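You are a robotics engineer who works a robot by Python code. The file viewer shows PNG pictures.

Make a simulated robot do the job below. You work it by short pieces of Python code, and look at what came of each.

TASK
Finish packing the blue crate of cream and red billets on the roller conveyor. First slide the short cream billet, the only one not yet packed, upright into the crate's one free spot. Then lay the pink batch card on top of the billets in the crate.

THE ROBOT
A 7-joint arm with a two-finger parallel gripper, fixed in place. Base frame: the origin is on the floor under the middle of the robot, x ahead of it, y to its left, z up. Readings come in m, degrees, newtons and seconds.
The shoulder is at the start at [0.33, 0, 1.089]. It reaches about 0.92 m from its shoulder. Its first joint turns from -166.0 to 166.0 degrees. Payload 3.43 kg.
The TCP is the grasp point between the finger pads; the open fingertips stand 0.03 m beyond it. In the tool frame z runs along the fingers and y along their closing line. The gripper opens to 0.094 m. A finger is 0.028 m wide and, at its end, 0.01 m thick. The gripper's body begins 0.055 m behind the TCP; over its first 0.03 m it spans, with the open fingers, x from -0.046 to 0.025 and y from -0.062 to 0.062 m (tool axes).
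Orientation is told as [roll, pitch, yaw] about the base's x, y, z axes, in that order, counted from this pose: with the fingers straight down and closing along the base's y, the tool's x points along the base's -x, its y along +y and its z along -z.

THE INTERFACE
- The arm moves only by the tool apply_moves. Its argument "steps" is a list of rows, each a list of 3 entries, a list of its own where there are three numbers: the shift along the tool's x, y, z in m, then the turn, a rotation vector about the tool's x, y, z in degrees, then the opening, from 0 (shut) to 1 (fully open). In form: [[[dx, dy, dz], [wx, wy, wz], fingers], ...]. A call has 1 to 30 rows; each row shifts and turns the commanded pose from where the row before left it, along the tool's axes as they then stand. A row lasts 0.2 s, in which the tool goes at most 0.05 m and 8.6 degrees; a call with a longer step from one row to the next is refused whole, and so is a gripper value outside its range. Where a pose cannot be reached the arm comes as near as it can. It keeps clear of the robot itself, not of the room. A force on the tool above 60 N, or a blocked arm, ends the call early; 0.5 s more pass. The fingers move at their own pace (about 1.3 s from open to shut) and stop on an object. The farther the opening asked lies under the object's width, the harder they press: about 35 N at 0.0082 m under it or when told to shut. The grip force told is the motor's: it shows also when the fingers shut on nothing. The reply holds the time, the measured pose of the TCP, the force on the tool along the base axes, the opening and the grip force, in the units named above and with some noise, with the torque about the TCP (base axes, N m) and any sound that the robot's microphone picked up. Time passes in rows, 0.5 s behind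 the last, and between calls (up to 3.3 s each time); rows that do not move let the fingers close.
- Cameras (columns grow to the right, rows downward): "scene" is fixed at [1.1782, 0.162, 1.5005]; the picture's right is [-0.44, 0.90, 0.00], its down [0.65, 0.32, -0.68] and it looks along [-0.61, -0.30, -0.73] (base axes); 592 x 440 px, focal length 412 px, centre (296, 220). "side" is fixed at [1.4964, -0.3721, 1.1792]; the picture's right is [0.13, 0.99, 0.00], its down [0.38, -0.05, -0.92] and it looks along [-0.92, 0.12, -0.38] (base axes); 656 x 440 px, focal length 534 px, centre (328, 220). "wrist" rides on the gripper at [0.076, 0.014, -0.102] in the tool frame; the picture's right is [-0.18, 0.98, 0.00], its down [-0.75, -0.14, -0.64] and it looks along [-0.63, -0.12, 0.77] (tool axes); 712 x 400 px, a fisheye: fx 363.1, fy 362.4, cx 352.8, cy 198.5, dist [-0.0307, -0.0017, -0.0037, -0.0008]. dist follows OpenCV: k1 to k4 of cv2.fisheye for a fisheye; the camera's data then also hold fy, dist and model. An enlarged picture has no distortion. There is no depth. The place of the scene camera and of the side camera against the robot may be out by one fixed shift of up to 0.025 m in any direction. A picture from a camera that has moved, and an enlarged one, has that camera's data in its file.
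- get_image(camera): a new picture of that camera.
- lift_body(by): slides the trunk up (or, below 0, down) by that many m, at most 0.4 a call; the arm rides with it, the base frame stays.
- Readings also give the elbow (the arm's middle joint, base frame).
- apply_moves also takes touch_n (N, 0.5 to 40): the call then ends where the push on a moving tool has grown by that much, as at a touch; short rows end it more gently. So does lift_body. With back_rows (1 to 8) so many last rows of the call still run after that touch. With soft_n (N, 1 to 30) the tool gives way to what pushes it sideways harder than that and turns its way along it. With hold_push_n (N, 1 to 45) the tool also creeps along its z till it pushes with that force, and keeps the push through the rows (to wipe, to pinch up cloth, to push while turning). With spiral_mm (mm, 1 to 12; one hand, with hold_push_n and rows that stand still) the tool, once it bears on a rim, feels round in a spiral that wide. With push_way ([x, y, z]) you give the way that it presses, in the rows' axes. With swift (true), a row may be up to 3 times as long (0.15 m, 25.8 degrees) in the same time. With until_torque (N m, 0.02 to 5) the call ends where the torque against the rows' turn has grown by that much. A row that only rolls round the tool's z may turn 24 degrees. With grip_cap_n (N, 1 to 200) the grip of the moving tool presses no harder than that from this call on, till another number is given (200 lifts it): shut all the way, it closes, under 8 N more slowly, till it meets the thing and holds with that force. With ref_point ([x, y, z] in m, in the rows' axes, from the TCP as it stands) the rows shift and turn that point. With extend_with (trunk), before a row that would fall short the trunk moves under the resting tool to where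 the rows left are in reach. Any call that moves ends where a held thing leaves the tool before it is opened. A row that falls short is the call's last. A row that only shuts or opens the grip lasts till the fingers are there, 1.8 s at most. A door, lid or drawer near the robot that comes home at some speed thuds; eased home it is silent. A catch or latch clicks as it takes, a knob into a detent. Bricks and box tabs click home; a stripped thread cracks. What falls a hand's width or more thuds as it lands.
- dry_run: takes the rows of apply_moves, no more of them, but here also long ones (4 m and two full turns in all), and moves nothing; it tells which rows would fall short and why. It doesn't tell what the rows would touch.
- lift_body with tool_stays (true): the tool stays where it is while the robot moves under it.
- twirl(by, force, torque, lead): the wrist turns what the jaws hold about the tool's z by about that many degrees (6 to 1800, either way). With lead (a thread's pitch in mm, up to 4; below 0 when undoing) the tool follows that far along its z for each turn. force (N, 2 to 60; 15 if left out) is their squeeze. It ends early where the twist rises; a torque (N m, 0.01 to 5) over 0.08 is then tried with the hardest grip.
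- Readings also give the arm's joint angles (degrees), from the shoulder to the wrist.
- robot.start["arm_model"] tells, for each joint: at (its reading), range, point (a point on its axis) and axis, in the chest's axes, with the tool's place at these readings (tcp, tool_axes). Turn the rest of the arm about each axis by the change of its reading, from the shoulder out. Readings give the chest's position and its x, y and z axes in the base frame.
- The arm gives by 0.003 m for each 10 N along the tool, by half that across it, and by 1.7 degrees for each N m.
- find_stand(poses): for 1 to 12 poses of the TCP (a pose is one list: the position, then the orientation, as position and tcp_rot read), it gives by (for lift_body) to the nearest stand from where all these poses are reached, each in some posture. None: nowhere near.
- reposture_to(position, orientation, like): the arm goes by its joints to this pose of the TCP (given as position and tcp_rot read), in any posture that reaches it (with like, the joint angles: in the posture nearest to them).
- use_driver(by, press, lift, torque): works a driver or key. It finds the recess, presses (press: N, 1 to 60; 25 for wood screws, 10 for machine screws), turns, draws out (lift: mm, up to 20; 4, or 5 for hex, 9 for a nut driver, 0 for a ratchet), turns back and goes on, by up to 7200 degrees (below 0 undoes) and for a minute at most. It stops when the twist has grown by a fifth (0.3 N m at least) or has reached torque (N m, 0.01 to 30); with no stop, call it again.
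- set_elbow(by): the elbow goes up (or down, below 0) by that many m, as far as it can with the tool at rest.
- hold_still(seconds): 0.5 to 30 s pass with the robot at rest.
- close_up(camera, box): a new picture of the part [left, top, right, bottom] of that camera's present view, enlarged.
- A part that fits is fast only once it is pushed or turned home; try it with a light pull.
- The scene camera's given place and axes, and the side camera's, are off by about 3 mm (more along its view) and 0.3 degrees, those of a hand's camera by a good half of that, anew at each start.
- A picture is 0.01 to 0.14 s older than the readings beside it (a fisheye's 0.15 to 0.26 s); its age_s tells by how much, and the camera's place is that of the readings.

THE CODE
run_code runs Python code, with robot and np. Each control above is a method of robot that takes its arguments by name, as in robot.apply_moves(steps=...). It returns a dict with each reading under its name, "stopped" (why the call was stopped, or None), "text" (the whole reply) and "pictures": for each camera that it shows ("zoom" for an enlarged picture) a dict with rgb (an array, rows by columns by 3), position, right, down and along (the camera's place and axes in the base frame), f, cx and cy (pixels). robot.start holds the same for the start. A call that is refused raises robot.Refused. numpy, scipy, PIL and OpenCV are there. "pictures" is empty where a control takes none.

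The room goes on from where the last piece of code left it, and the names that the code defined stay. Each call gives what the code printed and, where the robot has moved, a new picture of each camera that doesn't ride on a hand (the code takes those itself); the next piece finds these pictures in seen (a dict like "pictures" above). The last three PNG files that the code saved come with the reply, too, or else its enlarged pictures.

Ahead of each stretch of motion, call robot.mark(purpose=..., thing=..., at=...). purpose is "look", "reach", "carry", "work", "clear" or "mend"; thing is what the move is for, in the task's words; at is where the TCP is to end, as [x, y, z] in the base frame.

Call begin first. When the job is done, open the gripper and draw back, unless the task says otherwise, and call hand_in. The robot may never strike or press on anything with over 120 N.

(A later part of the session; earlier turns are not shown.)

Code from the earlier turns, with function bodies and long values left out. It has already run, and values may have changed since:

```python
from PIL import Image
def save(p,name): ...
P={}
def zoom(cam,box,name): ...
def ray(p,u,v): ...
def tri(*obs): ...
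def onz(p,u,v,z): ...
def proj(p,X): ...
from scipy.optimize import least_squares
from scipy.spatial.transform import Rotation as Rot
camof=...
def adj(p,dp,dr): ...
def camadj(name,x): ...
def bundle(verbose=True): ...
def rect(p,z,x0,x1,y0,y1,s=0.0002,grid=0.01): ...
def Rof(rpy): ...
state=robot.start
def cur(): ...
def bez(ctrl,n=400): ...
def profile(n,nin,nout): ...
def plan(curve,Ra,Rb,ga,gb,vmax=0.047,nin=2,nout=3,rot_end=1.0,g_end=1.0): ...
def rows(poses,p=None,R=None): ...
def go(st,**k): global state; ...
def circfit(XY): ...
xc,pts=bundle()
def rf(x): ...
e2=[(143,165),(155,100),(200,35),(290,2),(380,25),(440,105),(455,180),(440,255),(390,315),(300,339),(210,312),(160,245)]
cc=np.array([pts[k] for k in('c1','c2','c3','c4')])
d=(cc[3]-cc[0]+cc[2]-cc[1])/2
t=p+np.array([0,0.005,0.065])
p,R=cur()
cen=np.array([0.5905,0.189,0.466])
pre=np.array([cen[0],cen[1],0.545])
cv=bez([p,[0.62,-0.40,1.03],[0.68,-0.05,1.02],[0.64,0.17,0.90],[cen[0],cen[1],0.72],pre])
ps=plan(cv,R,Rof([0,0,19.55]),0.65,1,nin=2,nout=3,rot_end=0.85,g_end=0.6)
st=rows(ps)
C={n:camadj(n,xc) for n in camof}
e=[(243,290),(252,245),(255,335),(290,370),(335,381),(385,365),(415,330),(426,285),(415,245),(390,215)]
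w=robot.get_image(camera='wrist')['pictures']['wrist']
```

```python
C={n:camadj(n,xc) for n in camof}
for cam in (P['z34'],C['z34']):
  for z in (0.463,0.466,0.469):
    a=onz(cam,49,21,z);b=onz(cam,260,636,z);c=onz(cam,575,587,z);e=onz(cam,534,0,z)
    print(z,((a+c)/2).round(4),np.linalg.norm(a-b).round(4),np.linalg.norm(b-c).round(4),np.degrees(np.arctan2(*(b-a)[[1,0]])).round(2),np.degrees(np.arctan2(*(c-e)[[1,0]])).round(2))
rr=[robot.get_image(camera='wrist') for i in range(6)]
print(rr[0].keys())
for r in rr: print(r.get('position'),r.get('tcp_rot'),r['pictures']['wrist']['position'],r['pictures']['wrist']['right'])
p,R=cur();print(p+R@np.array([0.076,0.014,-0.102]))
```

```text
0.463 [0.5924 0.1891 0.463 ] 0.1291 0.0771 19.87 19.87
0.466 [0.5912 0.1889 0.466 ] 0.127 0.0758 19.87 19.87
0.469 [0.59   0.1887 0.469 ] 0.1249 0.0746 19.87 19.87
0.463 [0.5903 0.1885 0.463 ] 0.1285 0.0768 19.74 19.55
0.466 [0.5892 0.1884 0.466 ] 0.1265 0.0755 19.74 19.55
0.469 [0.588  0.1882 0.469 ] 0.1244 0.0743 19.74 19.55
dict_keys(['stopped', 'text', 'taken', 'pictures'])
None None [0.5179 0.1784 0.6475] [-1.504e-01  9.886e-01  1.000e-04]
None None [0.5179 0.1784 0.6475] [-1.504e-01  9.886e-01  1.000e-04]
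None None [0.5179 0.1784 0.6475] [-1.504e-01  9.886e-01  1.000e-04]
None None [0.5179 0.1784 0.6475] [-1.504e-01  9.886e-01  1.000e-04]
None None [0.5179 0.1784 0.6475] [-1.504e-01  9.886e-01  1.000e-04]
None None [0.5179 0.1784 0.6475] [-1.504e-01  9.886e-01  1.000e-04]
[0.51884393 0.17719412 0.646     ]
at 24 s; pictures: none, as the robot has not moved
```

```python
p=np.array([0.5947,0.1897,0.5447]);R=Rof([0,0,19.25]);Rc=Rof([0,0,19.7])
t=np.array([0.5903,0.1886,0.501])
robot.mark(purpose='reach',thing='pink batch card',at=[0.5903,0.1886,0.494])
ps=plan(bez([p,t]),R,Rc,1,1,vmax=0.005,nin=0,nout=0)
ps+=[(t-[0,0,0.0008*(i+1)],Rc,1) for i in range(15)]
go(rows(ps,p,R),touch_n=2.5)
zoom('wrist',[195,50,500,250],'z36')
zoom('side',[485,322,580,385],'z37')
```

```text
time: 28.3
position: [0.5919, 0.1868, 0.4952]
tcp_rot: [0.1, 0.0, 19.8]
contact_force: [0.1, 0.7, 0.3]
ft_torque: [-0.07, 0.01, 0.01]
finger_gap: 0.0934
gripper_force: 0.0
joint angles: [-97.2, 55.7, 123.2, 92.3, -49.9, -64.6, -34.9]
elbow: [0.3207, 0.293, 0.8613]
joints allow a turn about the tool's z of: [230.0, -180.0]
trunk travel left (down, up): [-0.284, 0.326]
chest position: [0.3303, 0.0008, 1.0889]
chest axes: [[1.0, 0.0, -0.0001], [0.0, 1.0, -0.0001], [0.0001, 0.0001, 1.0]]
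stopped in row 21: the force on the tool changed by as much as was asked; the commanded pose now lies on the row's line, as far along as the tool got
z36 (712, 712, 3) {'position': array([0.5154, 0.1746, 0.5952]), 'right': array([-1.595e-01,  9.872e-01, -1.000e-04]), 'down': array([0.756 , 0.1222, 0.643 ]), 'along': array([ 0.6348,  0.1025, -0.7658]), 'f': 737.4, 'cx': 370.2, 'cy': 473.6, 'age_s': 0.245}
z37 (440, 656, 3) {'position': array([ 1.4964, -0.3721,  1.1792]), 'right': array([0.1278, 0.9918, 0.    ]), 'down': array([ 0.3773, -0.0486, -0.9248]), 'along': array([-0.9172,  0.1182, -0.3804]), 'f': 3687.2, 'cx': -1084.1, 'cy': -701.9, 'age_s': 0.04}
at 28 s; pictures: scene, side, z36.png, z37.png
```

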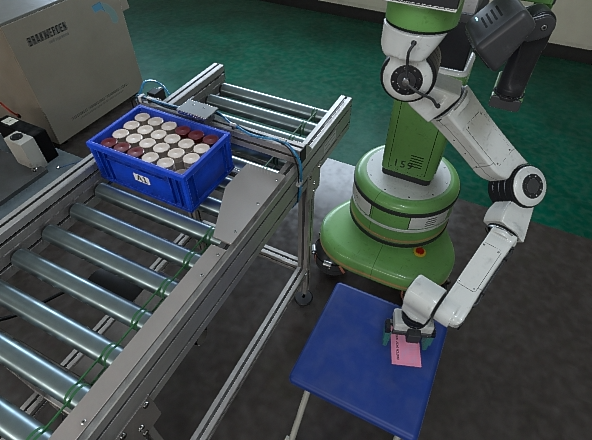

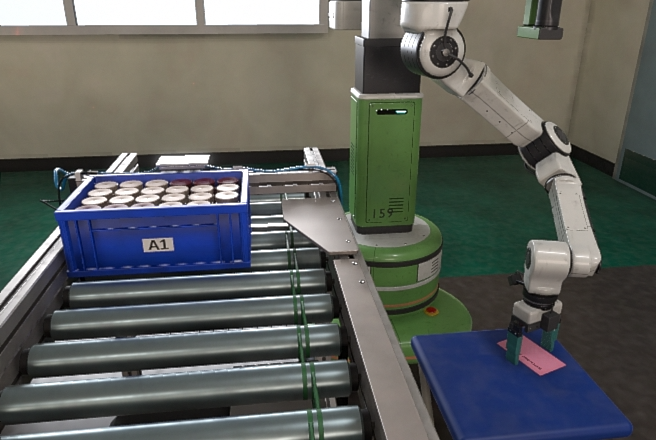

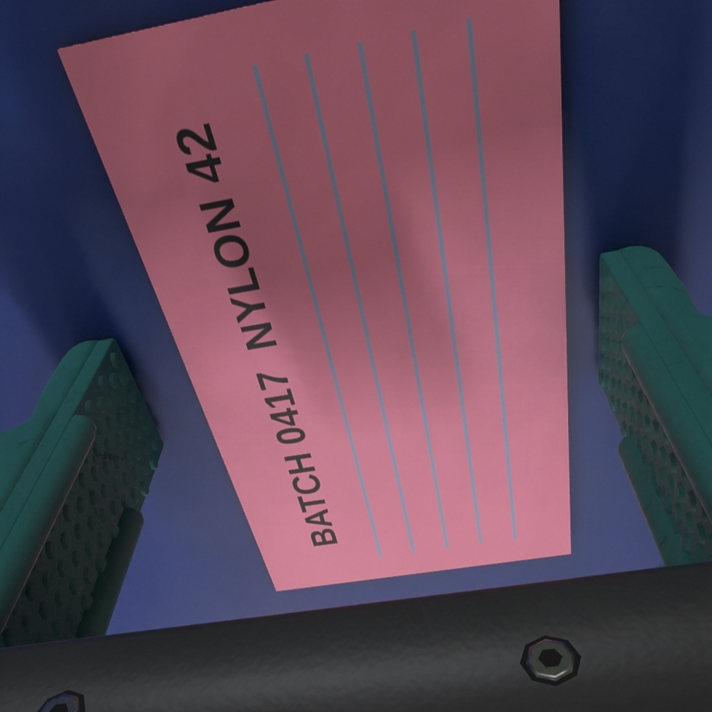

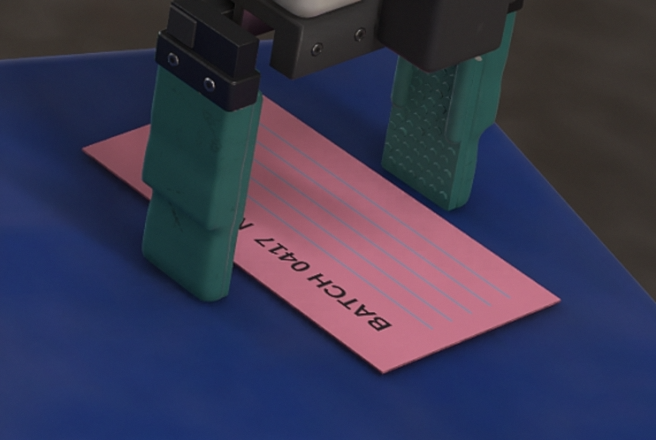

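```python
go([[[0,0,0.0007],[0,0,0],1],[[0,0,0],[0,0,0],0.73],[[0,0,0],[0,0,0],0.73],[[0,0,0],[0,0,0],0.73]],grip_cap_n=8)
zoom('wrist',[195,50,500,250],'z38')
zoom('side',[485,322,580,385],'z39')
```

```text
time: 30.6
position: [0.5908, 0.1884, 0.4942]
tcp_rot: [0.1, 0.0, 19.8]
contact_force: [-1.5, 0.8, 4.5]
mean force: [-0.27, -0.11, 4.26]
ft_torque: [0.0, 0.02, -0.02]
finger_gap: 0.0754
gripper_force: 9.5
joint angles: [-97.3, 55.7, 123.3, 92.4, -49.9, -64.5, -34.8]
elbow: [0.3244, 0.2953, 0.8595]
joints allow a turn about the tool's z of: [230.0, -180.0]
trunk travel left (down, up): [-0.284, 0.326]
chest position: [0.3303, 0.0008, 1.0889]
chest axes: [[1.0, 0.0, 0.0], [0.0, 1.0, -0.0001], [0.0, 0.0001, 1.0]]
z38 (712, 712, 3) {'position': array([0.5132, 0.1762, 0.5971]), 'right': array([-0.1584,  0.9874,  0.0016]), 'down': array([0.7578, 0.1205, 0.6413]), 'along': array([ 0.633 ,  0.1027, -0.7673]), 'f': 737.4, 'cx': 370.2, 'cy': 473.6, 'age_s': 0.244}
z39 (440, 656, 3) {'position': array([ 1.4964, -0.3721,  1.1792]), 'right': array([0.1278, 0.9918, 0.    ]), 'down': array([ 0.3773, -0.0486, -0.9248]), 'along': array([-0.9172,  0.1182, -0.3804]), 'f': 3687.2, 'cx': -1084.1, 'cy': -701.9, 'age_s': 0.04}
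at 31 s; pictures: scene, side, z38.png, z39.png
```

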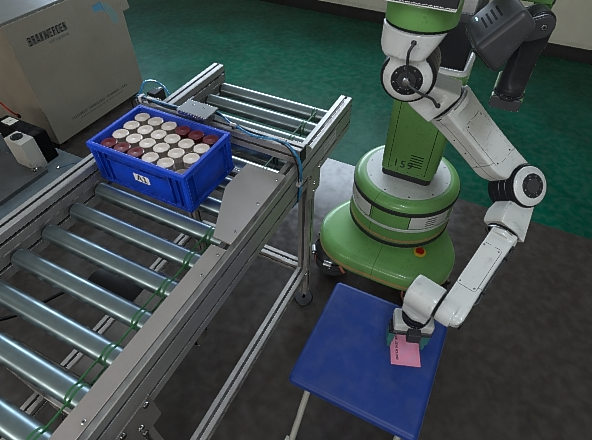

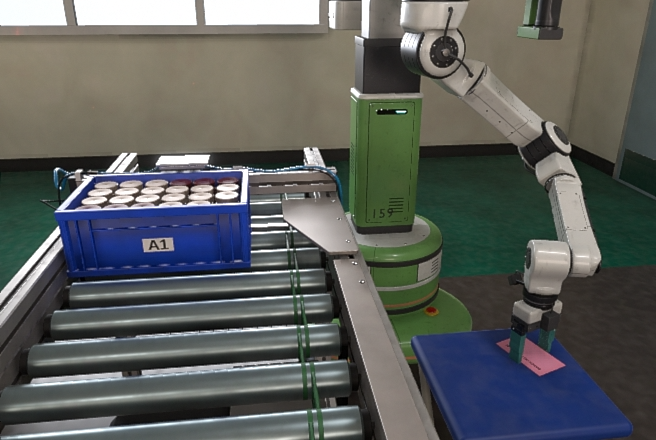

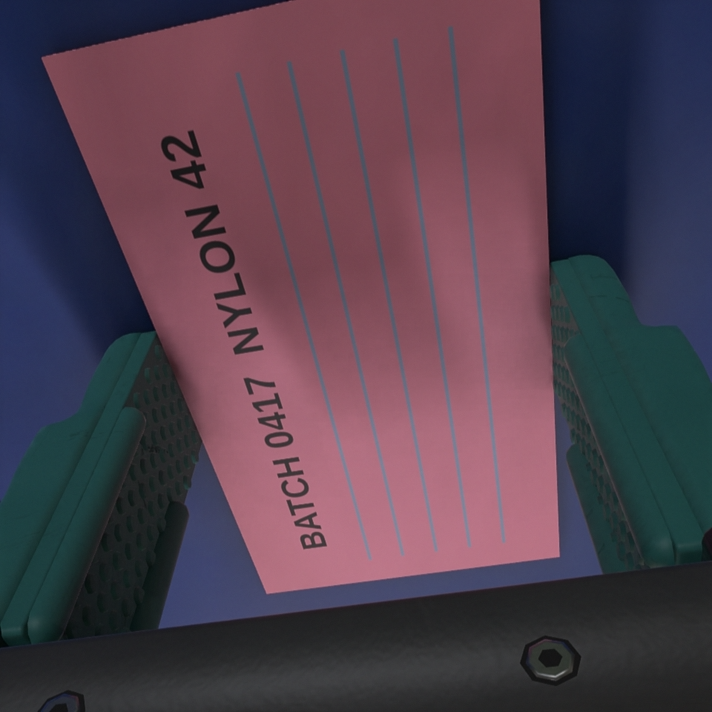

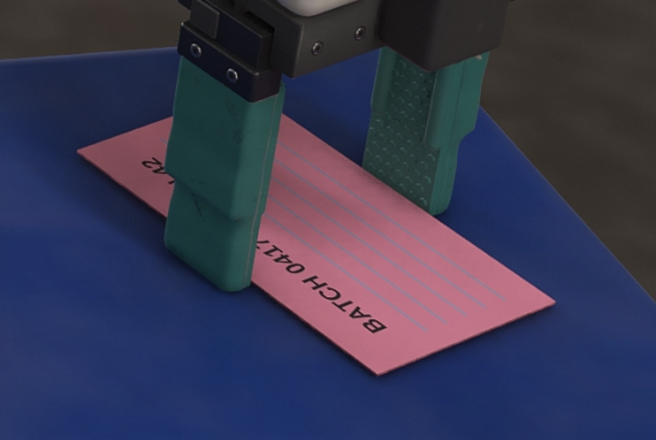

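```python
robot.mark(purpose='carry',thing='pink batch card',at=[0.552,-0.54,0.892])
go([[[0,0,-d],[0,0,0],0.73] for d in (0.003,0.007,0.011,0.009,0.004)])
zoom('wrist',[195,50,500,250],'z40')
zoom('side',[485,312,580,375],'z41')
p,R=cur()
tgt=np.array([0.551,-0.54,0.925])
cv=bez([p,[p[0],p[1],0.75],[0.66,0.16,0.92],[0.68,-0.05,1.02],[0.59,-0.44,1.02],[tgt[0],tgt[1],1.01],tgt])
ps=plan(cv,R,Rof([0,0,0]),0.73,0.73,vmax=0.042,nin=3,nout=4,rot_end=0.85)
for q in ps: print(q[0].round(3))
st=rows(ps);print(len(st))
print(robot.dry_run(steps=st[:30])['text'])
```

```text
time: 32.1
position: [0.5913, 0.187, 0.5265]
tcp_rot: [0.1, -0.1, 19.7]
contact_force: [0.4, 0.1, -0.1]
ft_torque: [-0.01, 0.02, -0.01]
finger_gap: 0.0757
gripper_force: 0.1
joint angles: [-98.2, 58.3, 122.1, 98.0, -51.0, -68.0, -36.7]
elbow: [0.3184, 0.3058, 0.879]
joints allow a turn about the tool's z of: [230.0, -180.0]
trunk travel left (down, up): [-0.284, 0.326]
chest position: [0.3303, 0.0008, 1.0889]
chest axes: [[1.0, 0.0, -0.0001], [0.0, 1.0, -0.0001], [0.0001, 0.0001, 1.0]]
z40 (712, 712, 3) {'position': array([0.5131, 0.1749, 0.6289]), 'right': array([-1.572e-01,  9.876e-01, -7.000e-04]), 'down': array([0.757 , 0.121 , 0.6421]), 'along': array([ 0.6342,  0.1005, -0.7666]), 'f': 737.4, 'cx': 370.2, 'cy': 473.6, 'age_s': 0.244}
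z41 (440, 656, 3) {'position': array([ 1.4964, -0.3721,  1.1792]), 'right': array([0.1278, 0.9918, 0.    ]), 'down': array([ 0.3773, -0.0486, -0.9248]), 'along': array([-0.9172,  0.1182, -0.3804]), 'f': 3687.2, 'cx': -1084.1, 'cy': -632.8, 'age_s': 0.039}
[0.591 0.187 0.534]
[0.592 0.187 0.554]
[0.593 0.186 0.584]
[0.596 0.183 0.626]
[0.601 0.178 0.667]
[0.607 0.169 0.708]
[0.613 0.156 0.747]
[0.619 0.138 0.784]
[0.625 0.115 0.819]
[0.63  0.087 0.85 ]
[0.633 0.056 0.877]
[0.635 0.021 0.901]
[ 0.635 -0.015  0.921]
[ 0.634 -0.054  0.938]
[ 0.632 -0.093  0.953]
[ 0.629 -0.133  0.965]
[ 0.625 -0.173  0.975]
[ 0.62  -0.214  0.983]
[ 0.614 -0.255  0.989]
[ 0.608 -0.296  0.993]
[ 0.6   -0.337  0.996]
[ 0.592 -0.378  0.997]
[ 0.583 -0.419  0.995]
[ 0.574 -0.46   0.99 ]
[ 0.564 -0.499  0.979]
[ 0.556 -0.526  0.963]
[ 0.552 -0.537  0.943]
[ 0.551 -0.54   0.93 ]
[ 0.551 -0.54   0.925]
29
every row is in reach
at 32 s; pictures: scene, side, z40.png, z41.png
```

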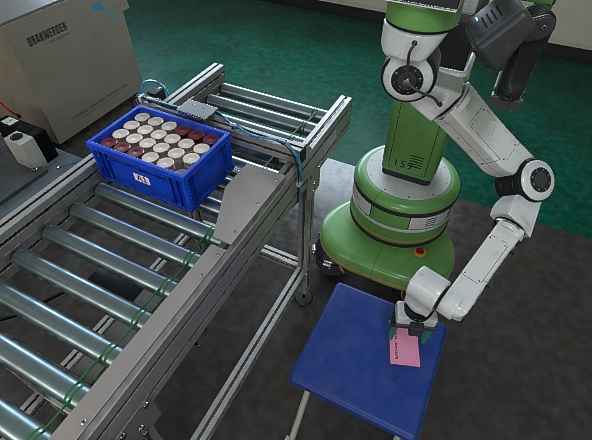

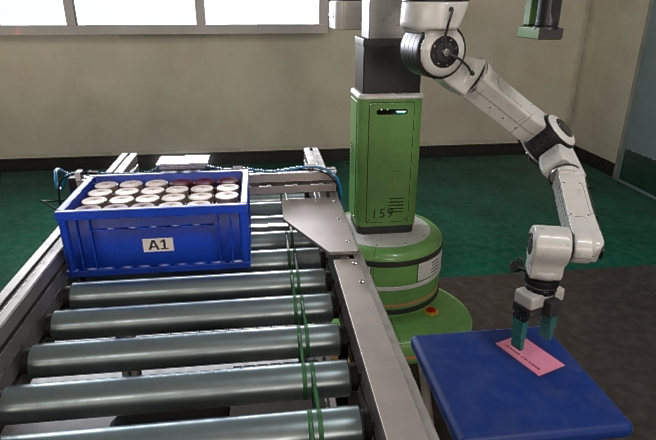

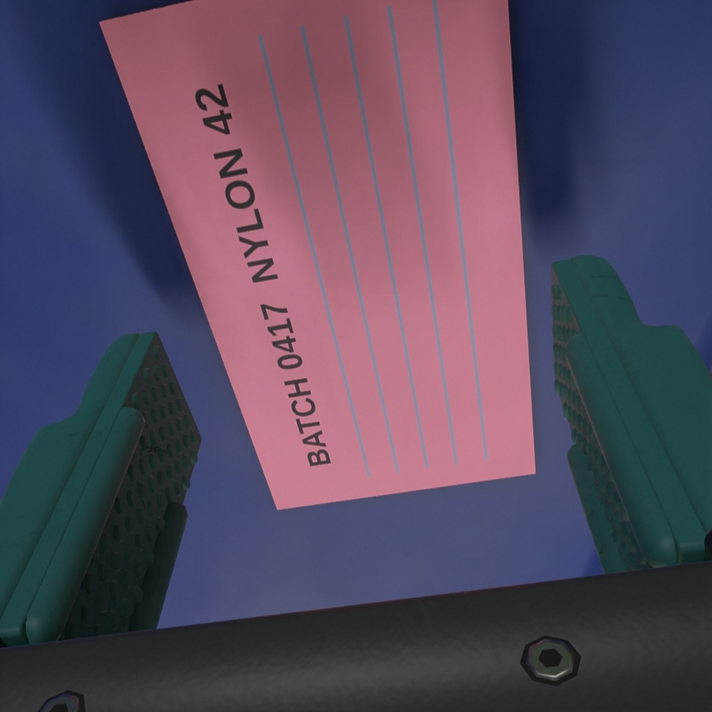

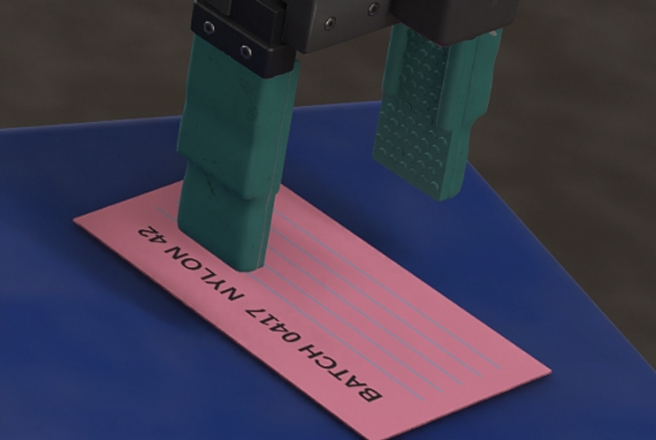

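```python
print(state['stopped'])
for n in('z36','z38','z40'): camof[n]='wrist'
C={n:camadj(n,xc) for n in camof}
def toolcam(p):
    q=dict(p);Rn=Rof([0,0,0]);ref=P['w']
    # camera in a level frame with the TCP at the origin
    q['position']=Rn@np.array([0.076,0.014,-0.102])
    Rs=Rot.from_euler('xyz',[0.05,0,0.1],degrees=True).as_matrix()
    for k in('right','down','along'): q[k]=Rs@ref[k]
    return q
def cardpose(n,uv):
    q=toolcam(P[n]);L=np.array([[-.0635,-.038,0],[.0635,-.038,0],[.0635,.038,0]])
    f=lambda x:(proj(q,L@Rot.from_euler('z',x[3],degrees=True).as_matrix().T+x[:3])-np.array(uv)).ravel()
    s=least_squares(f,[0,0,-0.04,0]);return s.x.round(4),s.fun.round(1)
print(cardpose('z36',[(58,48),(276,591),(571,554)]))
print(cardpose('z38',[(42,57),(267,593),(560,557)]))
print(cardpose('z40',[(100,21),(277,509),(535,474)]))
a=np.hstack([P[n]['rgb'][300:480,90:230] for n in('z38','z40')]+[P[n]['rgb'][240:420,510:650] for n in('z38','z40')])
Image.fromarray(np.clip(a.astype(float)*1.8,0,255).astype(np.uint8)).resize((1400,450),Image.BICUBIC).save('cmp.png')
```

```text
None
(array([ 0.0009,  0.0009, -0.0262, -0.1418]), array([-0., -0.,  0.,  0., -0.,  0.]))
(array([ 0.0015, -0.0019, -0.0263, -0.0095]), array([ 0.1, -0.1, -0.2,  0.7, -0.1, -0.5]))
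(array([ 0.0016, -0.0023, -0.0591, -0.16  ]), array([ 0.1,  0. , -0.3,  0.4,  0.1, -0.4]))
at 32 s; pictures: cmp.png
```

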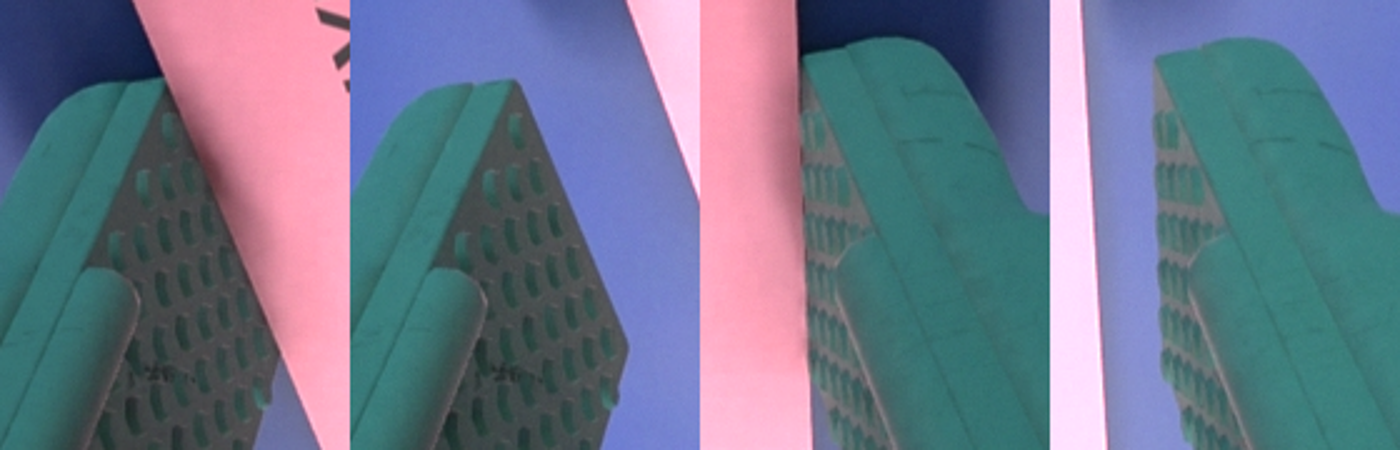

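```python
robot.mark(purpose='mend',thing='pink batch card',at=[0.591,0.188,0.494])
r=go([[[0,-0.0001,d],[0,0,0],0.93] for d in (0.003,0.005,0.005,0.005)]+[[[0,0,d],[0,0,0],0.93] for d in (0.005,0.005,0.003,0.002,0.001)],touch_n=9,grip_cap_n=200)
if not r['stopped'] and r['contact_force'][2]>1.5:
    go([[[0,0,0],[0,0,0],0.76]]*3)
zoom('wrist',[195,50,500,250],'z42')
zoom('side',[485,322,580,385],'z43')
```

```text
time: 34.3
position: [0.5923, 0.1859, 0.4929]
tcp_rot: [0.1, -0.1, 19.7]
contact_force: [-2.7, -1.7, 7.0]
ft_torque: [0.03, 0.04, -0.01]
finger_gap: 0.088
gripper_force: 0.0
joint angles: [-97.4, 55.4, 123.1, 92.3, -49.7, -64.8, -34.6]
elbow: [0.3236, 0.2956, 0.862]
joints allow a turn about the tool's z of: [230.0, -180.0]
trunk travel left (down, up): [-0.284, 0.326]
chest position: [0.3301, 0.0007, 1.0891]
chest axes: [[1.0, 0.0, 0.0001], [0.0, 1.0, 0.0], [-0.0001, 0.0, 1.0]]
time: 35.6
position: [0.592, 0.1873, 0.4936]
tcp_rot: [0.2, 0.1, 19.6]
contact_force: [-2.4, 1.6, 7.6]
mean force: [-1.15, 0.19, 7.15]
ft_torque: [-0.03, -0.01, -0.01]
finger_gap: 0.0752
gripper_force: 13.7
joint angles: [-97.3, 55.5, 123.0, 92.3, -49.7, -65.0, -34.5]
elbow: [0.3242, 0.2956, 0.8599]
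joints allow a turn about the tool's z of: [230.0, -180.0]
trunk travel left (down, up): [-0.284, 0.326]
chest position: [0.3302, 0.0009, 1.0889]
chest axes: [[1.0, 0.0001, 0.0], [-0.0001, 1.0, -0.0001], [0.0, 0.0001, 1.0]]
z42 (712, 712, 3) {'position': array([0.5149, 0.1756, 0.5973]), 'right': array([-0.1579,  0.9875,  0.0031]), 'down': array([0.7595, 0.1194, 0.6395]), 'along': array([ 0.6311,  0.1034, -0.7688]), 'f': 737.4, 'cx': 370.2, 'cy': 473.6, 'age_s': 0.243}
z43 (440, 656, 3) {'position': array([ 1.4964, -0.3721,  1.1792]), 'right': array([0.1278, 0.9918, 0.    ]), 'down': array([ 0.3773, -0.0486, -0.9248]), 'along': array([-0.9172,  0.1182, -0.3804]), 'f': 3687.2, 'cx': -1084.1, 'cy': -701.9, 'age_s': 0.038}
at 36 s; pictures: scene, side, z42.png, z43.png
```

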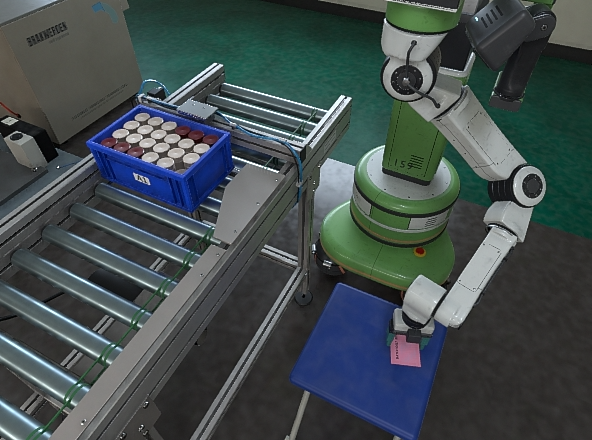

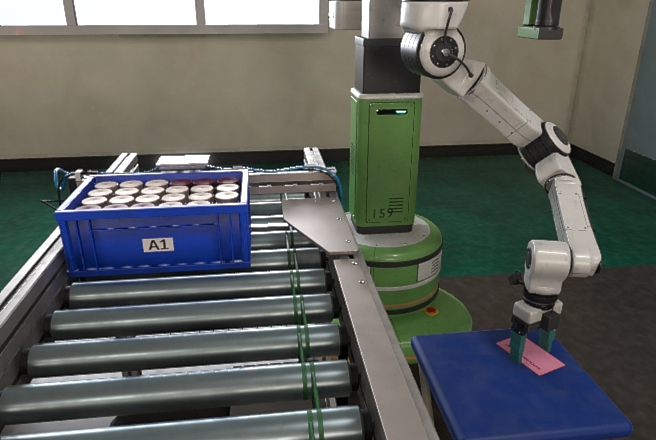

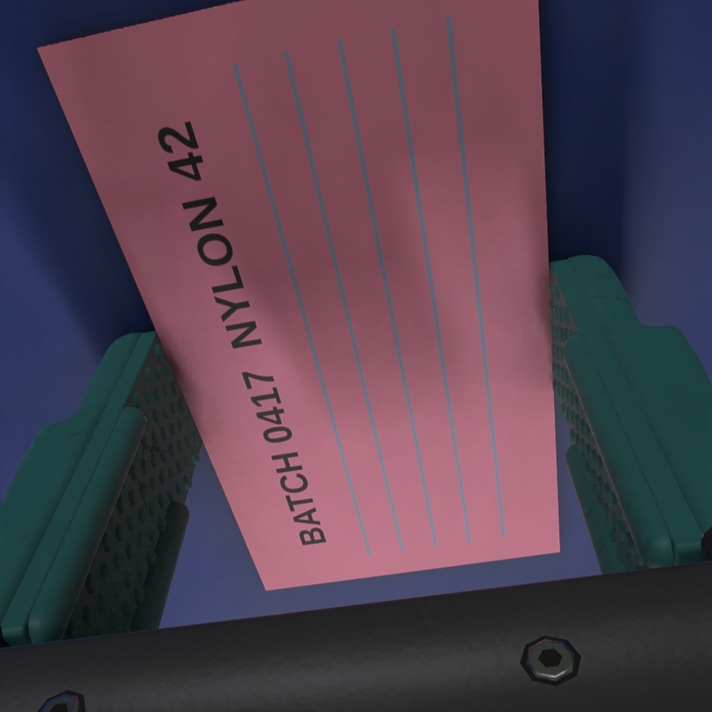

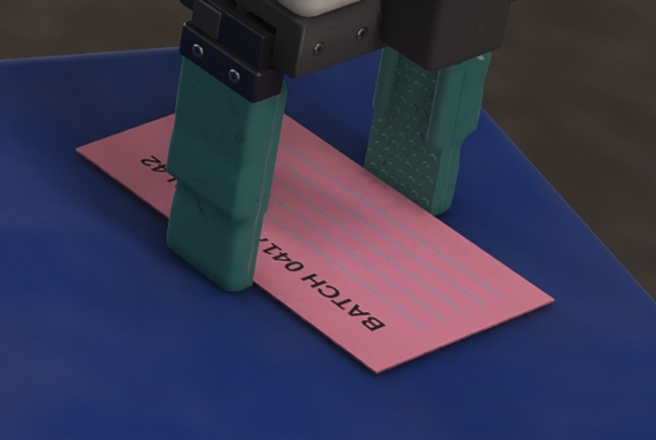

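```python
robot.mark(purpose='carry',thing='pink batch card',at=[0.551,-0.54,0.892])
go([[[0,0,-d],[0,0,0],0.76] for d in (0.002,0.004,0.008,0.008,0.004)])
zoom('wrist',[195,50,500,250],'z44')
zoom('side',[485,312,580,375],'z45')
```

```text
time: 37.0
position: [0.5914, 0.1868, 0.5182]
tcp_rot: [0.1, 0.1, 19.6]
contact_force: [0.8, -0.5, -0.7]
ft_torque: [0.03, 0.0, 0.01]
finger_gap: 0.0752
gripper_force: 13.5
joint angles: [-98.1, 57.5, 122.2, 96.6, -50.5, -67.5, -36.0]
elbow: [0.3189, 0.3044, 0.8745]
joints allow a turn about the tool's z of: [230.0, -180.0]
trunk travel left (down, up): [-0.284, 0.326]
chest position: [0.3303, 0.0008, 1.0889]
chest axes: [[1.0, 0.0, -0.0001], [0.0, 1.0, -0.0001], [0.0001, 0.0001, 1.0]]
z44 (712, 712, 3) {'position': array([0.5134, 0.1756, 0.6199]), 'right': array([-1.556e-01,  9.878e-01,  6.000e-04]), 'down': array([0.7586, 0.1191, 0.6405]), 'along': array([ 0.6326,  0.1001, -0.768 ]), 'f': 737.4, 'cx': 370.2, 'cy': 473.6, 'age_s': 0.242}
z45 (440, 656, 3) {'position': array([ 1.4964, -0.3721,  1.1792]), 'right': array([0.1278, 0.9918, 0.    ]), 'down': array([ 0.3773, -0.0486, -0.9248]), 'along': array([-0.9172,  0.1182, -0.3804]), 'f': 3687.2, 'cx': -1084.1, 'cy': -632.8, 'age_s': 0.038}
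at 37 s; pictures: scene, side, z44.png, z45.png
```

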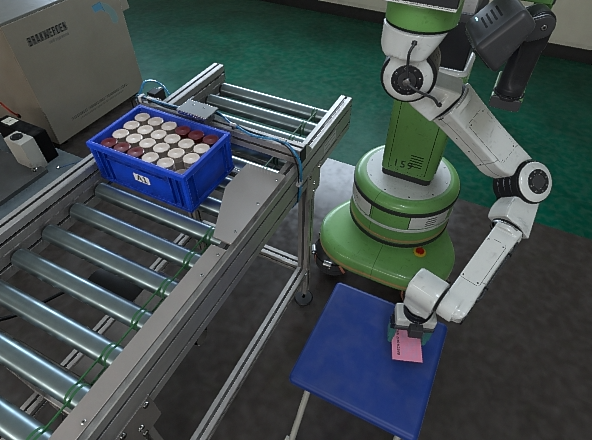

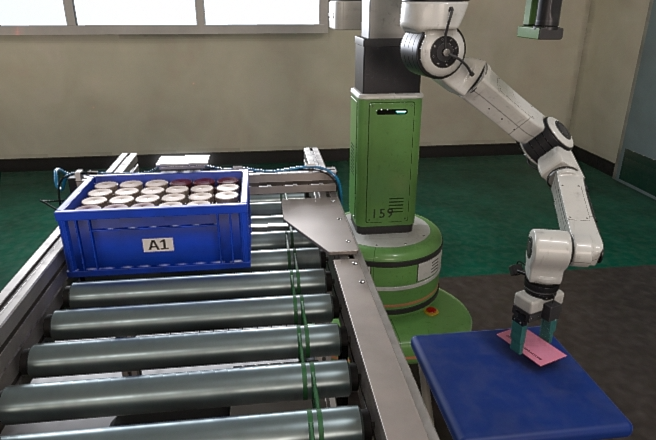

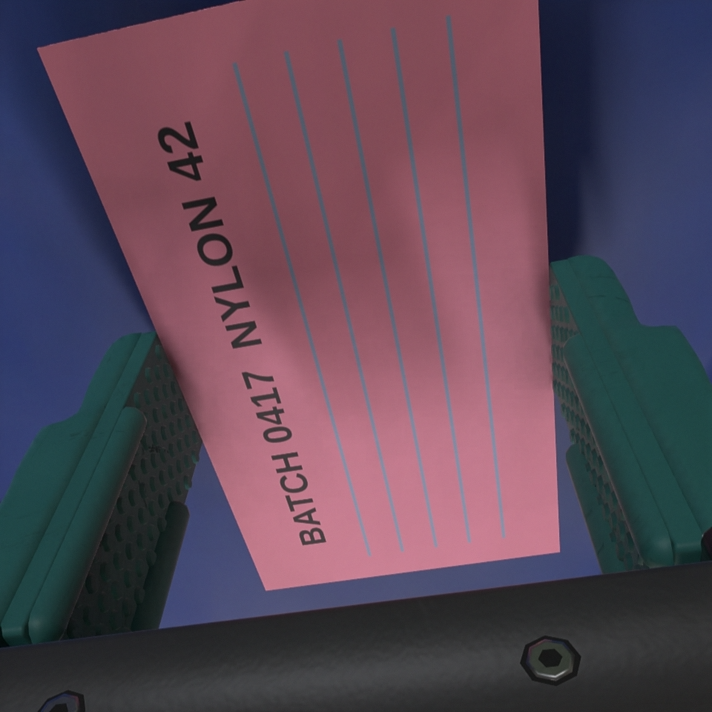

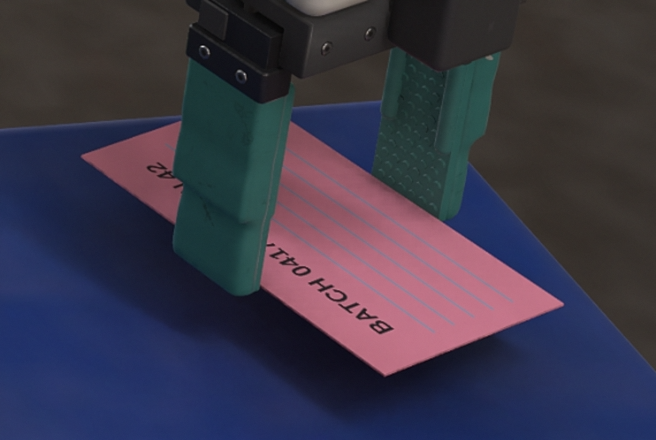

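```python
p,_=cur();R=Rof([0.1,0,19.65])
tgt=np.array([0.5515,-0.558,0.915])
cv=bez([p,[p[0],p[1],0.75],[0.66,0.16,0.92],[0.68,-0.05,1.02],[0.59,-0.46,1.02],[tgt[0],tgt[1],1.01],tgt])
ps=plan(cv,R,Rof([0,0,0]),0.76,0.76,vmax=0.043,nin=3,nout=4,rot_end=0.85)
st=rows(ps,p,R);print(len(st))
d=robot.dry_run(steps=st)['text'];print(d)
if d.startswith('every row'):
    robot.mark(purpose='carry',thing='pink batch card',at=[0.5515,-0.558,0.891])
    go(st)
    zoom('wrist',[165,10,530,250],'z46');camof['z46']='wrist'
    zoom('side',[45,130,265,277],'z47')
    zoom('scene',[80,85,240,205],'z48')
```

```text
30
every row is in reach
time: 43.5
position: [0.5522, -0.5572, 0.9175]
tcp_rot: [0.1, 0.0, 0.1]
contact_force: [-0.5, -0.8, 0.6]
ft_torque: [0.0, -0.03, -0.01]
finger_gap: 0.0752
gripper_force: 13.4
joint angles: [33.2, 94.2, 91.3, 63.6, -94.3, -90.8, -97.0]
elbow: [0.621, -0.2336, 1.1147]
joints allow a turn about the tool's z of: [260.0, -70.0]
trunk travel left (down, up): [-0.284, 0.326]
chest position: [0.3312, -0.0002, 1.0902]
chest axes: [[1.0, -0.0001, -0.0002], [0.0001, 1.0, 0.0001], [0.0002, -0.0001, 1.0]]
z46 (712, 712, 3) {'position': array([ 0.4746, -0.5441,  1.0191]), 'right': array([0.1811, 0.9835, 0.0023]), 'down': array([ 0.7544, -0.1403,  0.6413]), 'along': array([ 0.631 , -0.1144, -0.7673]), 'f': 564.9, 'cx': 368.9, 'cy': 496.3, 'age_s': 0.224}
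z47 (440, 656, 3) {'position': array([ 1.4964, -0.3721,  1.1792]), 'right': array([0.1278, 0.9918, 0.    ]), 'down': array([ 0.3773, -0.0486, -0.9248]), 'along': array([-0.9172,  0.1182, -0.3804]), 'f': 1592.2, 'cx': 843.9, 'cy': 269.2, 'age_s': 0.019}
z48 (440, 592, 3) {'position': array([1.1782, 0.162 , 1.5005]), 'right': array([-0.4436,  0.8962,  0.    ]), 'down': array([ 0.6545,  0.3239, -0.6832]), 'along': array([-0.6123, -0.3031, -0.7302]), 'f': 1512.4, 'cx': 794.7, 'cy': 495.0, 'age_s': 0.018}
at 43 s; pictures: scene, side, z46.png, z47.png, z48.png
```

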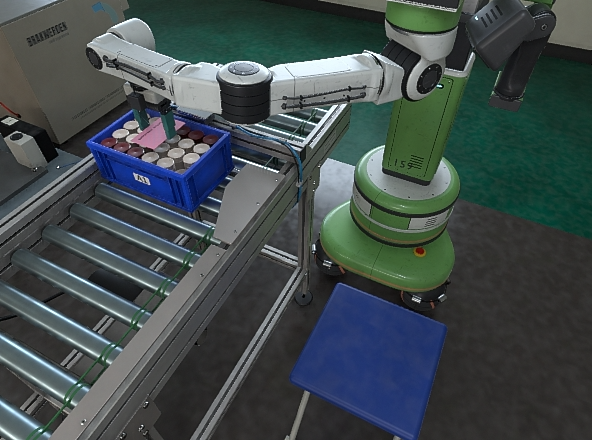

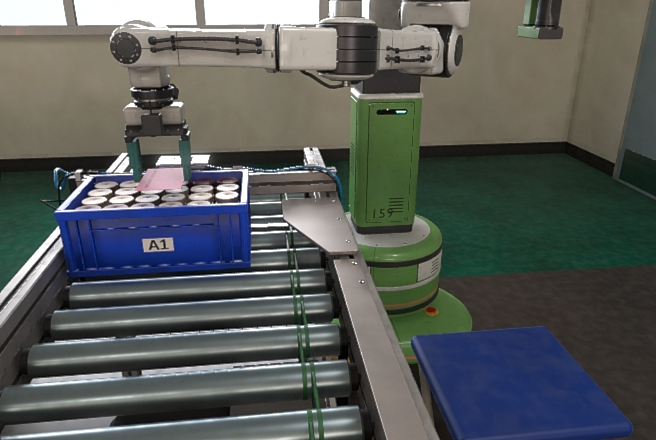

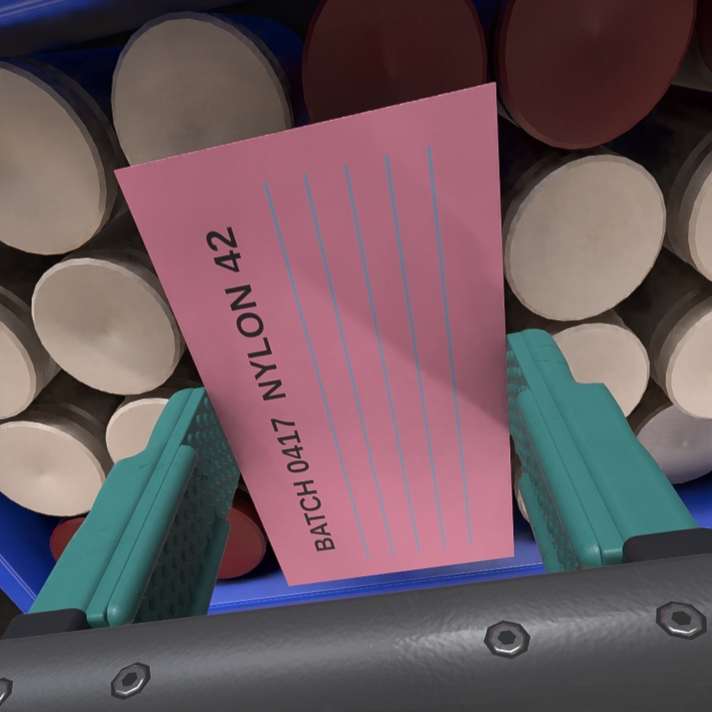

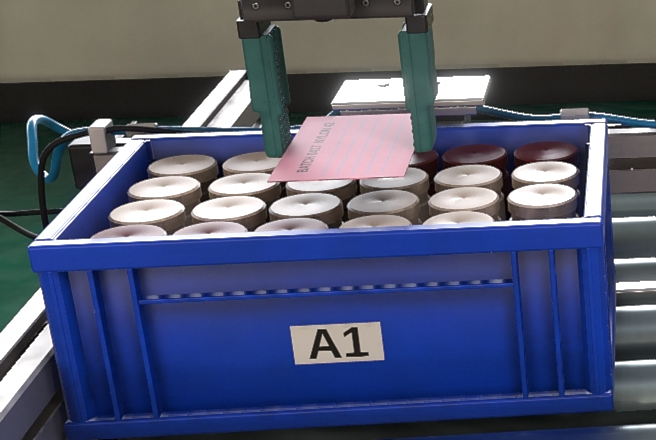

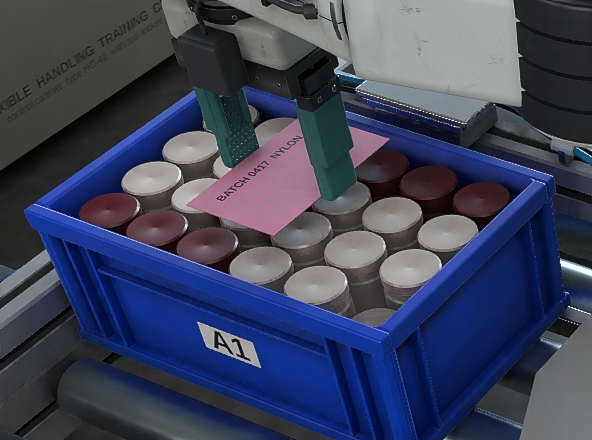

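```python
robot.mark(purpose='carry',thing='pink batch card',at=[0.5515,-0.558,0.891])
go([[[0,0,d],[0,0,0],0.76] for d in (0.005,0.005,0.005,0.004,0.002)+(0.001,)*10],touch_n=2.2)
zoom('side',[105,160,225,240],'z49')
zoom('scene',[105,105,205,180],'z50')
```

```text
time: 46.6
position: [0.5534, -0.5586, 0.8903]
tcp_rot: [0.2, 0.0, 0.2]
contact_force: [-0.4, 0.4, 1.8]
ft_torque: [0.02, 0.04, 0.03]
finger_gap: 0.0752
gripper_force: 14.2
joint angles: [33.3, 92.0, 92.8, 63.7, -93.1, -88.5, -97.1]
elbow: [0.6185, -0.2333, 1.1041]
joints allow a turn about the tool's z of: [270.0, -70.0]
trunk travel left (down, up): [-0.287, 0.323]
chest position: [0.3302, 0.0004, 1.0919]
chest axes: [[1.0, 0.0, -0.0002], [0.0, 1.0, 0.0001], [0.0002, -0.0001, 1.0]]
stopped in row 13: the force on the tool changed by as much as was asked; the commanded pose now lies on the row's line, as far along as the tool got
z49 (440, 656, 3) {'position': array([ 1.4964, -0.3721,  1.1792]), 'right': array([0.1278, 0.9918, 0.    ]), 'down': array([ 0.3773, -0.0486, -0.9248]), 'along': array([-0.9172,  0.1182, -0.3804]), 'f': 2919.0, 'cx': 1219.1, 'cy': 329.3, 'age_s': 0.028}
z50 (440, 592, 3) {'position': array([1.1782, 0.162 , 1.5005]), 'right': array([-0.4436,  0.8962,  0.    ]), 'down': array([ 0.6545,  0.3239, -0.6832]), 'along': array([-0.6123, -0.3031, -0.7302]), 'f': 2419.8, 'cx': 1123.2, 'cy': 674.7, 'age_s': 0.027}
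at 47 s; pictures: scene, side, z49.png, z50.png
```

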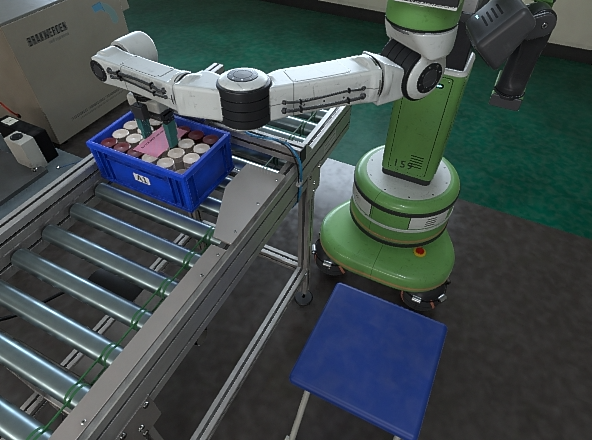

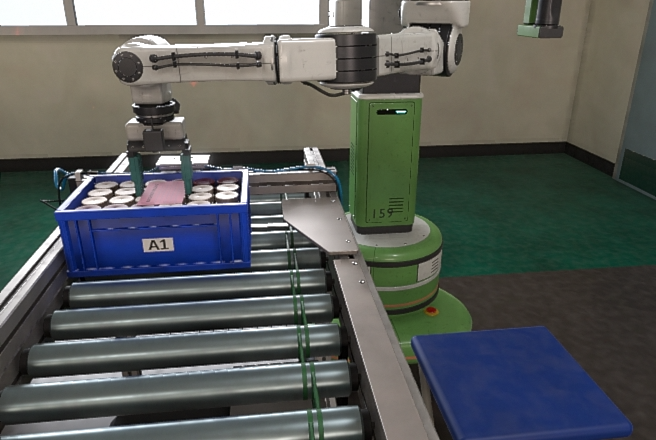

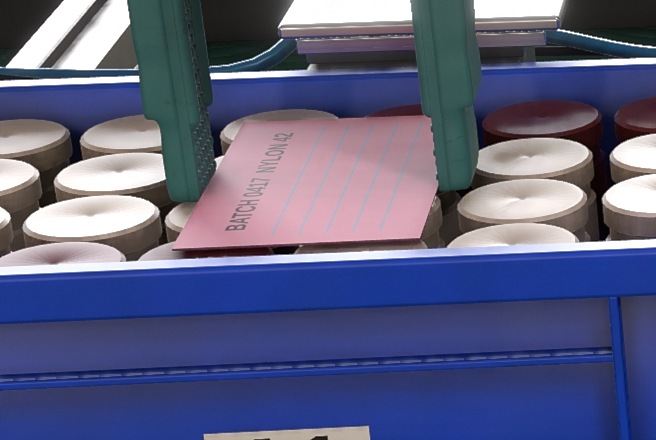

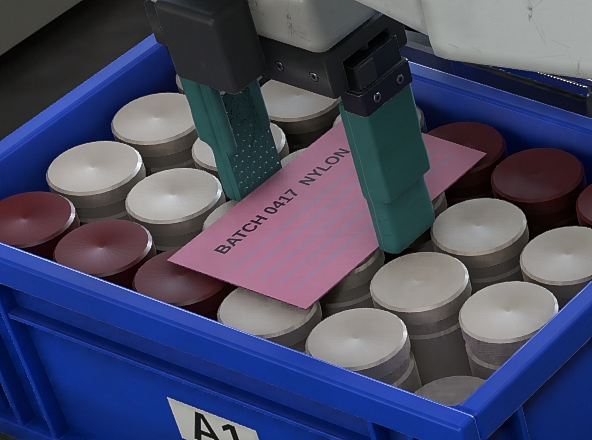

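```python
p,R=cur()
t=p+np.array([0,0,0.14])
robot.mark(purpose='clear',thing='pink batch card',at=t.round(4).tolist())
st=[[[0,0,-0.0006],[0,0,0],0.88],[[0,0,0],[0,0,0],0.88],[[0,0,0],[0,0,0],0.88]]+rows(plan(bez([p,t]),R,R,0.88,1.0,vmax=0.04,nin=2,nout=2,g_end=0.5))
go(st)
zoom('scene',[80,95,240,215],'z51')
zoom('side',[45,150,265,290],'z52')
w=robot.get_image(camera='wrist')['pictures']['wrist'];save(w,'w5.png');P['w5']=w
```

```text
time: 49.2
position: [0.5524, -0.5583, 1.031]
tcp_rot: [0.1, 0.1, 0.2]
contact_force: [0.3, -0.5, 0.3]
ft_torque: [-0.03, -0.02, -0.02]
finger_gap: 0.0939
gripper_force: 0.1
joint angles: [35.0, 102.7, 86.1, 58.2, -99.0, -100.0, -94.6]
elbow: [0.6055, -0.2356, 1.1764]
joints allow a turn about the tool's z of: [260.0, -80.0]
trunk travel left (down, up): [-0.287, 0.323]
chest position: [0.3306, -0.0009, 1.0907]
chest axes: [[1.0, 0.0, -0.0002], [0.0, 1.0, 0.0001], [0.0002, -0.0001, 1.0]]
z51 (440, 592, 3) {'position': array([1.1782, 0.162 , 1.5005]), 'right': array([-0.4436,  0.8962,  0.    ]), 'down': array([ 0.6545,  0.3239, -0.6832]), 'along': array([-0.6123, -0.3031, -0.7302]), 'f': 1512.4, 'cx': 794.7, 'cy': 458.3, 'age_s': 0.043}
z52 (440, 656, 3) {'position': array([ 1.4964, -0.3721,  1.1792]), 'right': array([0.1278, 0.9918, 0.    ]), 'down': array([ 0.3773, -0.0486, -0.9248]), 'along': array([-0.9172,  0.1182, -0.3804]), 'f': 1592.2, 'cx': 843.9, 'cy': 220.0, 'age_s': 0.044}
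at 49 s; pictures: scene, side, z51.png, z52.png, w5.png
```

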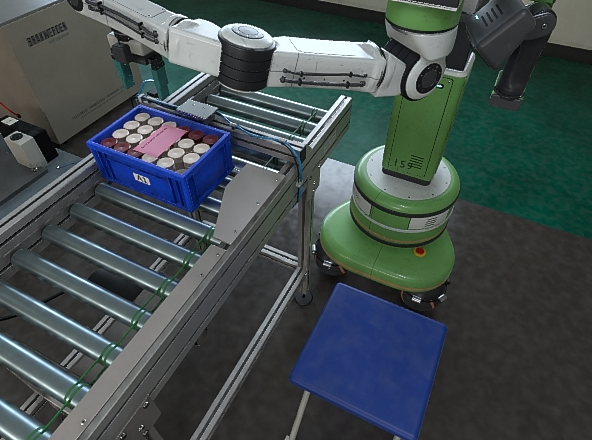

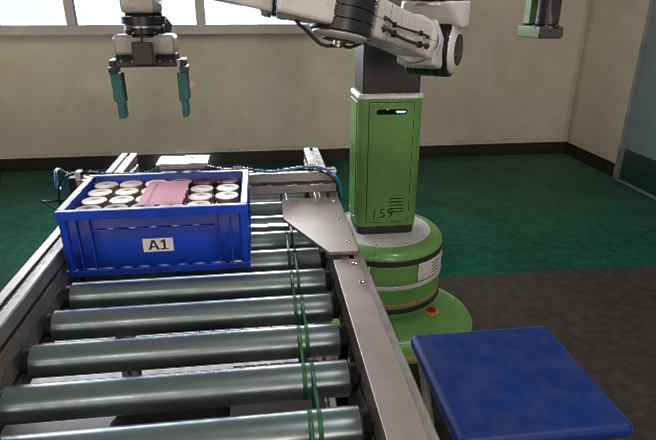

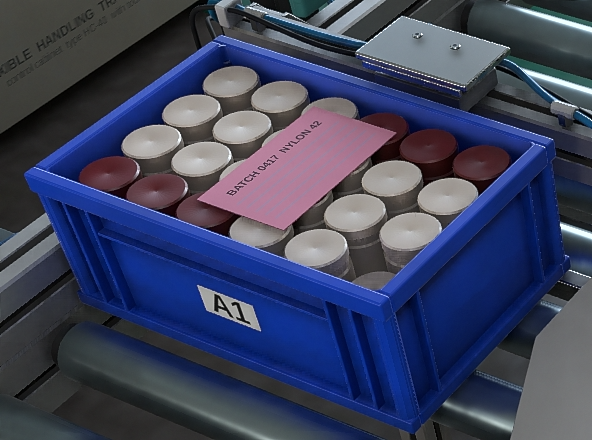

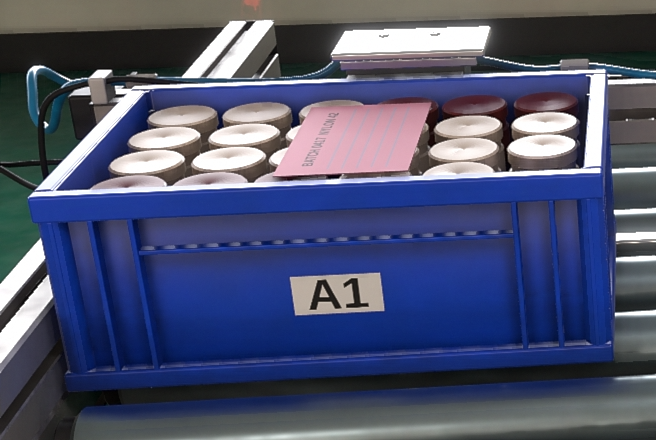

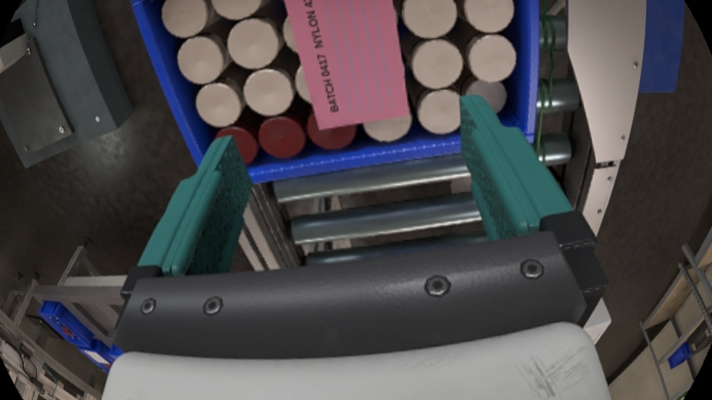

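Request:
hand_in()

```text
Handed in.
```

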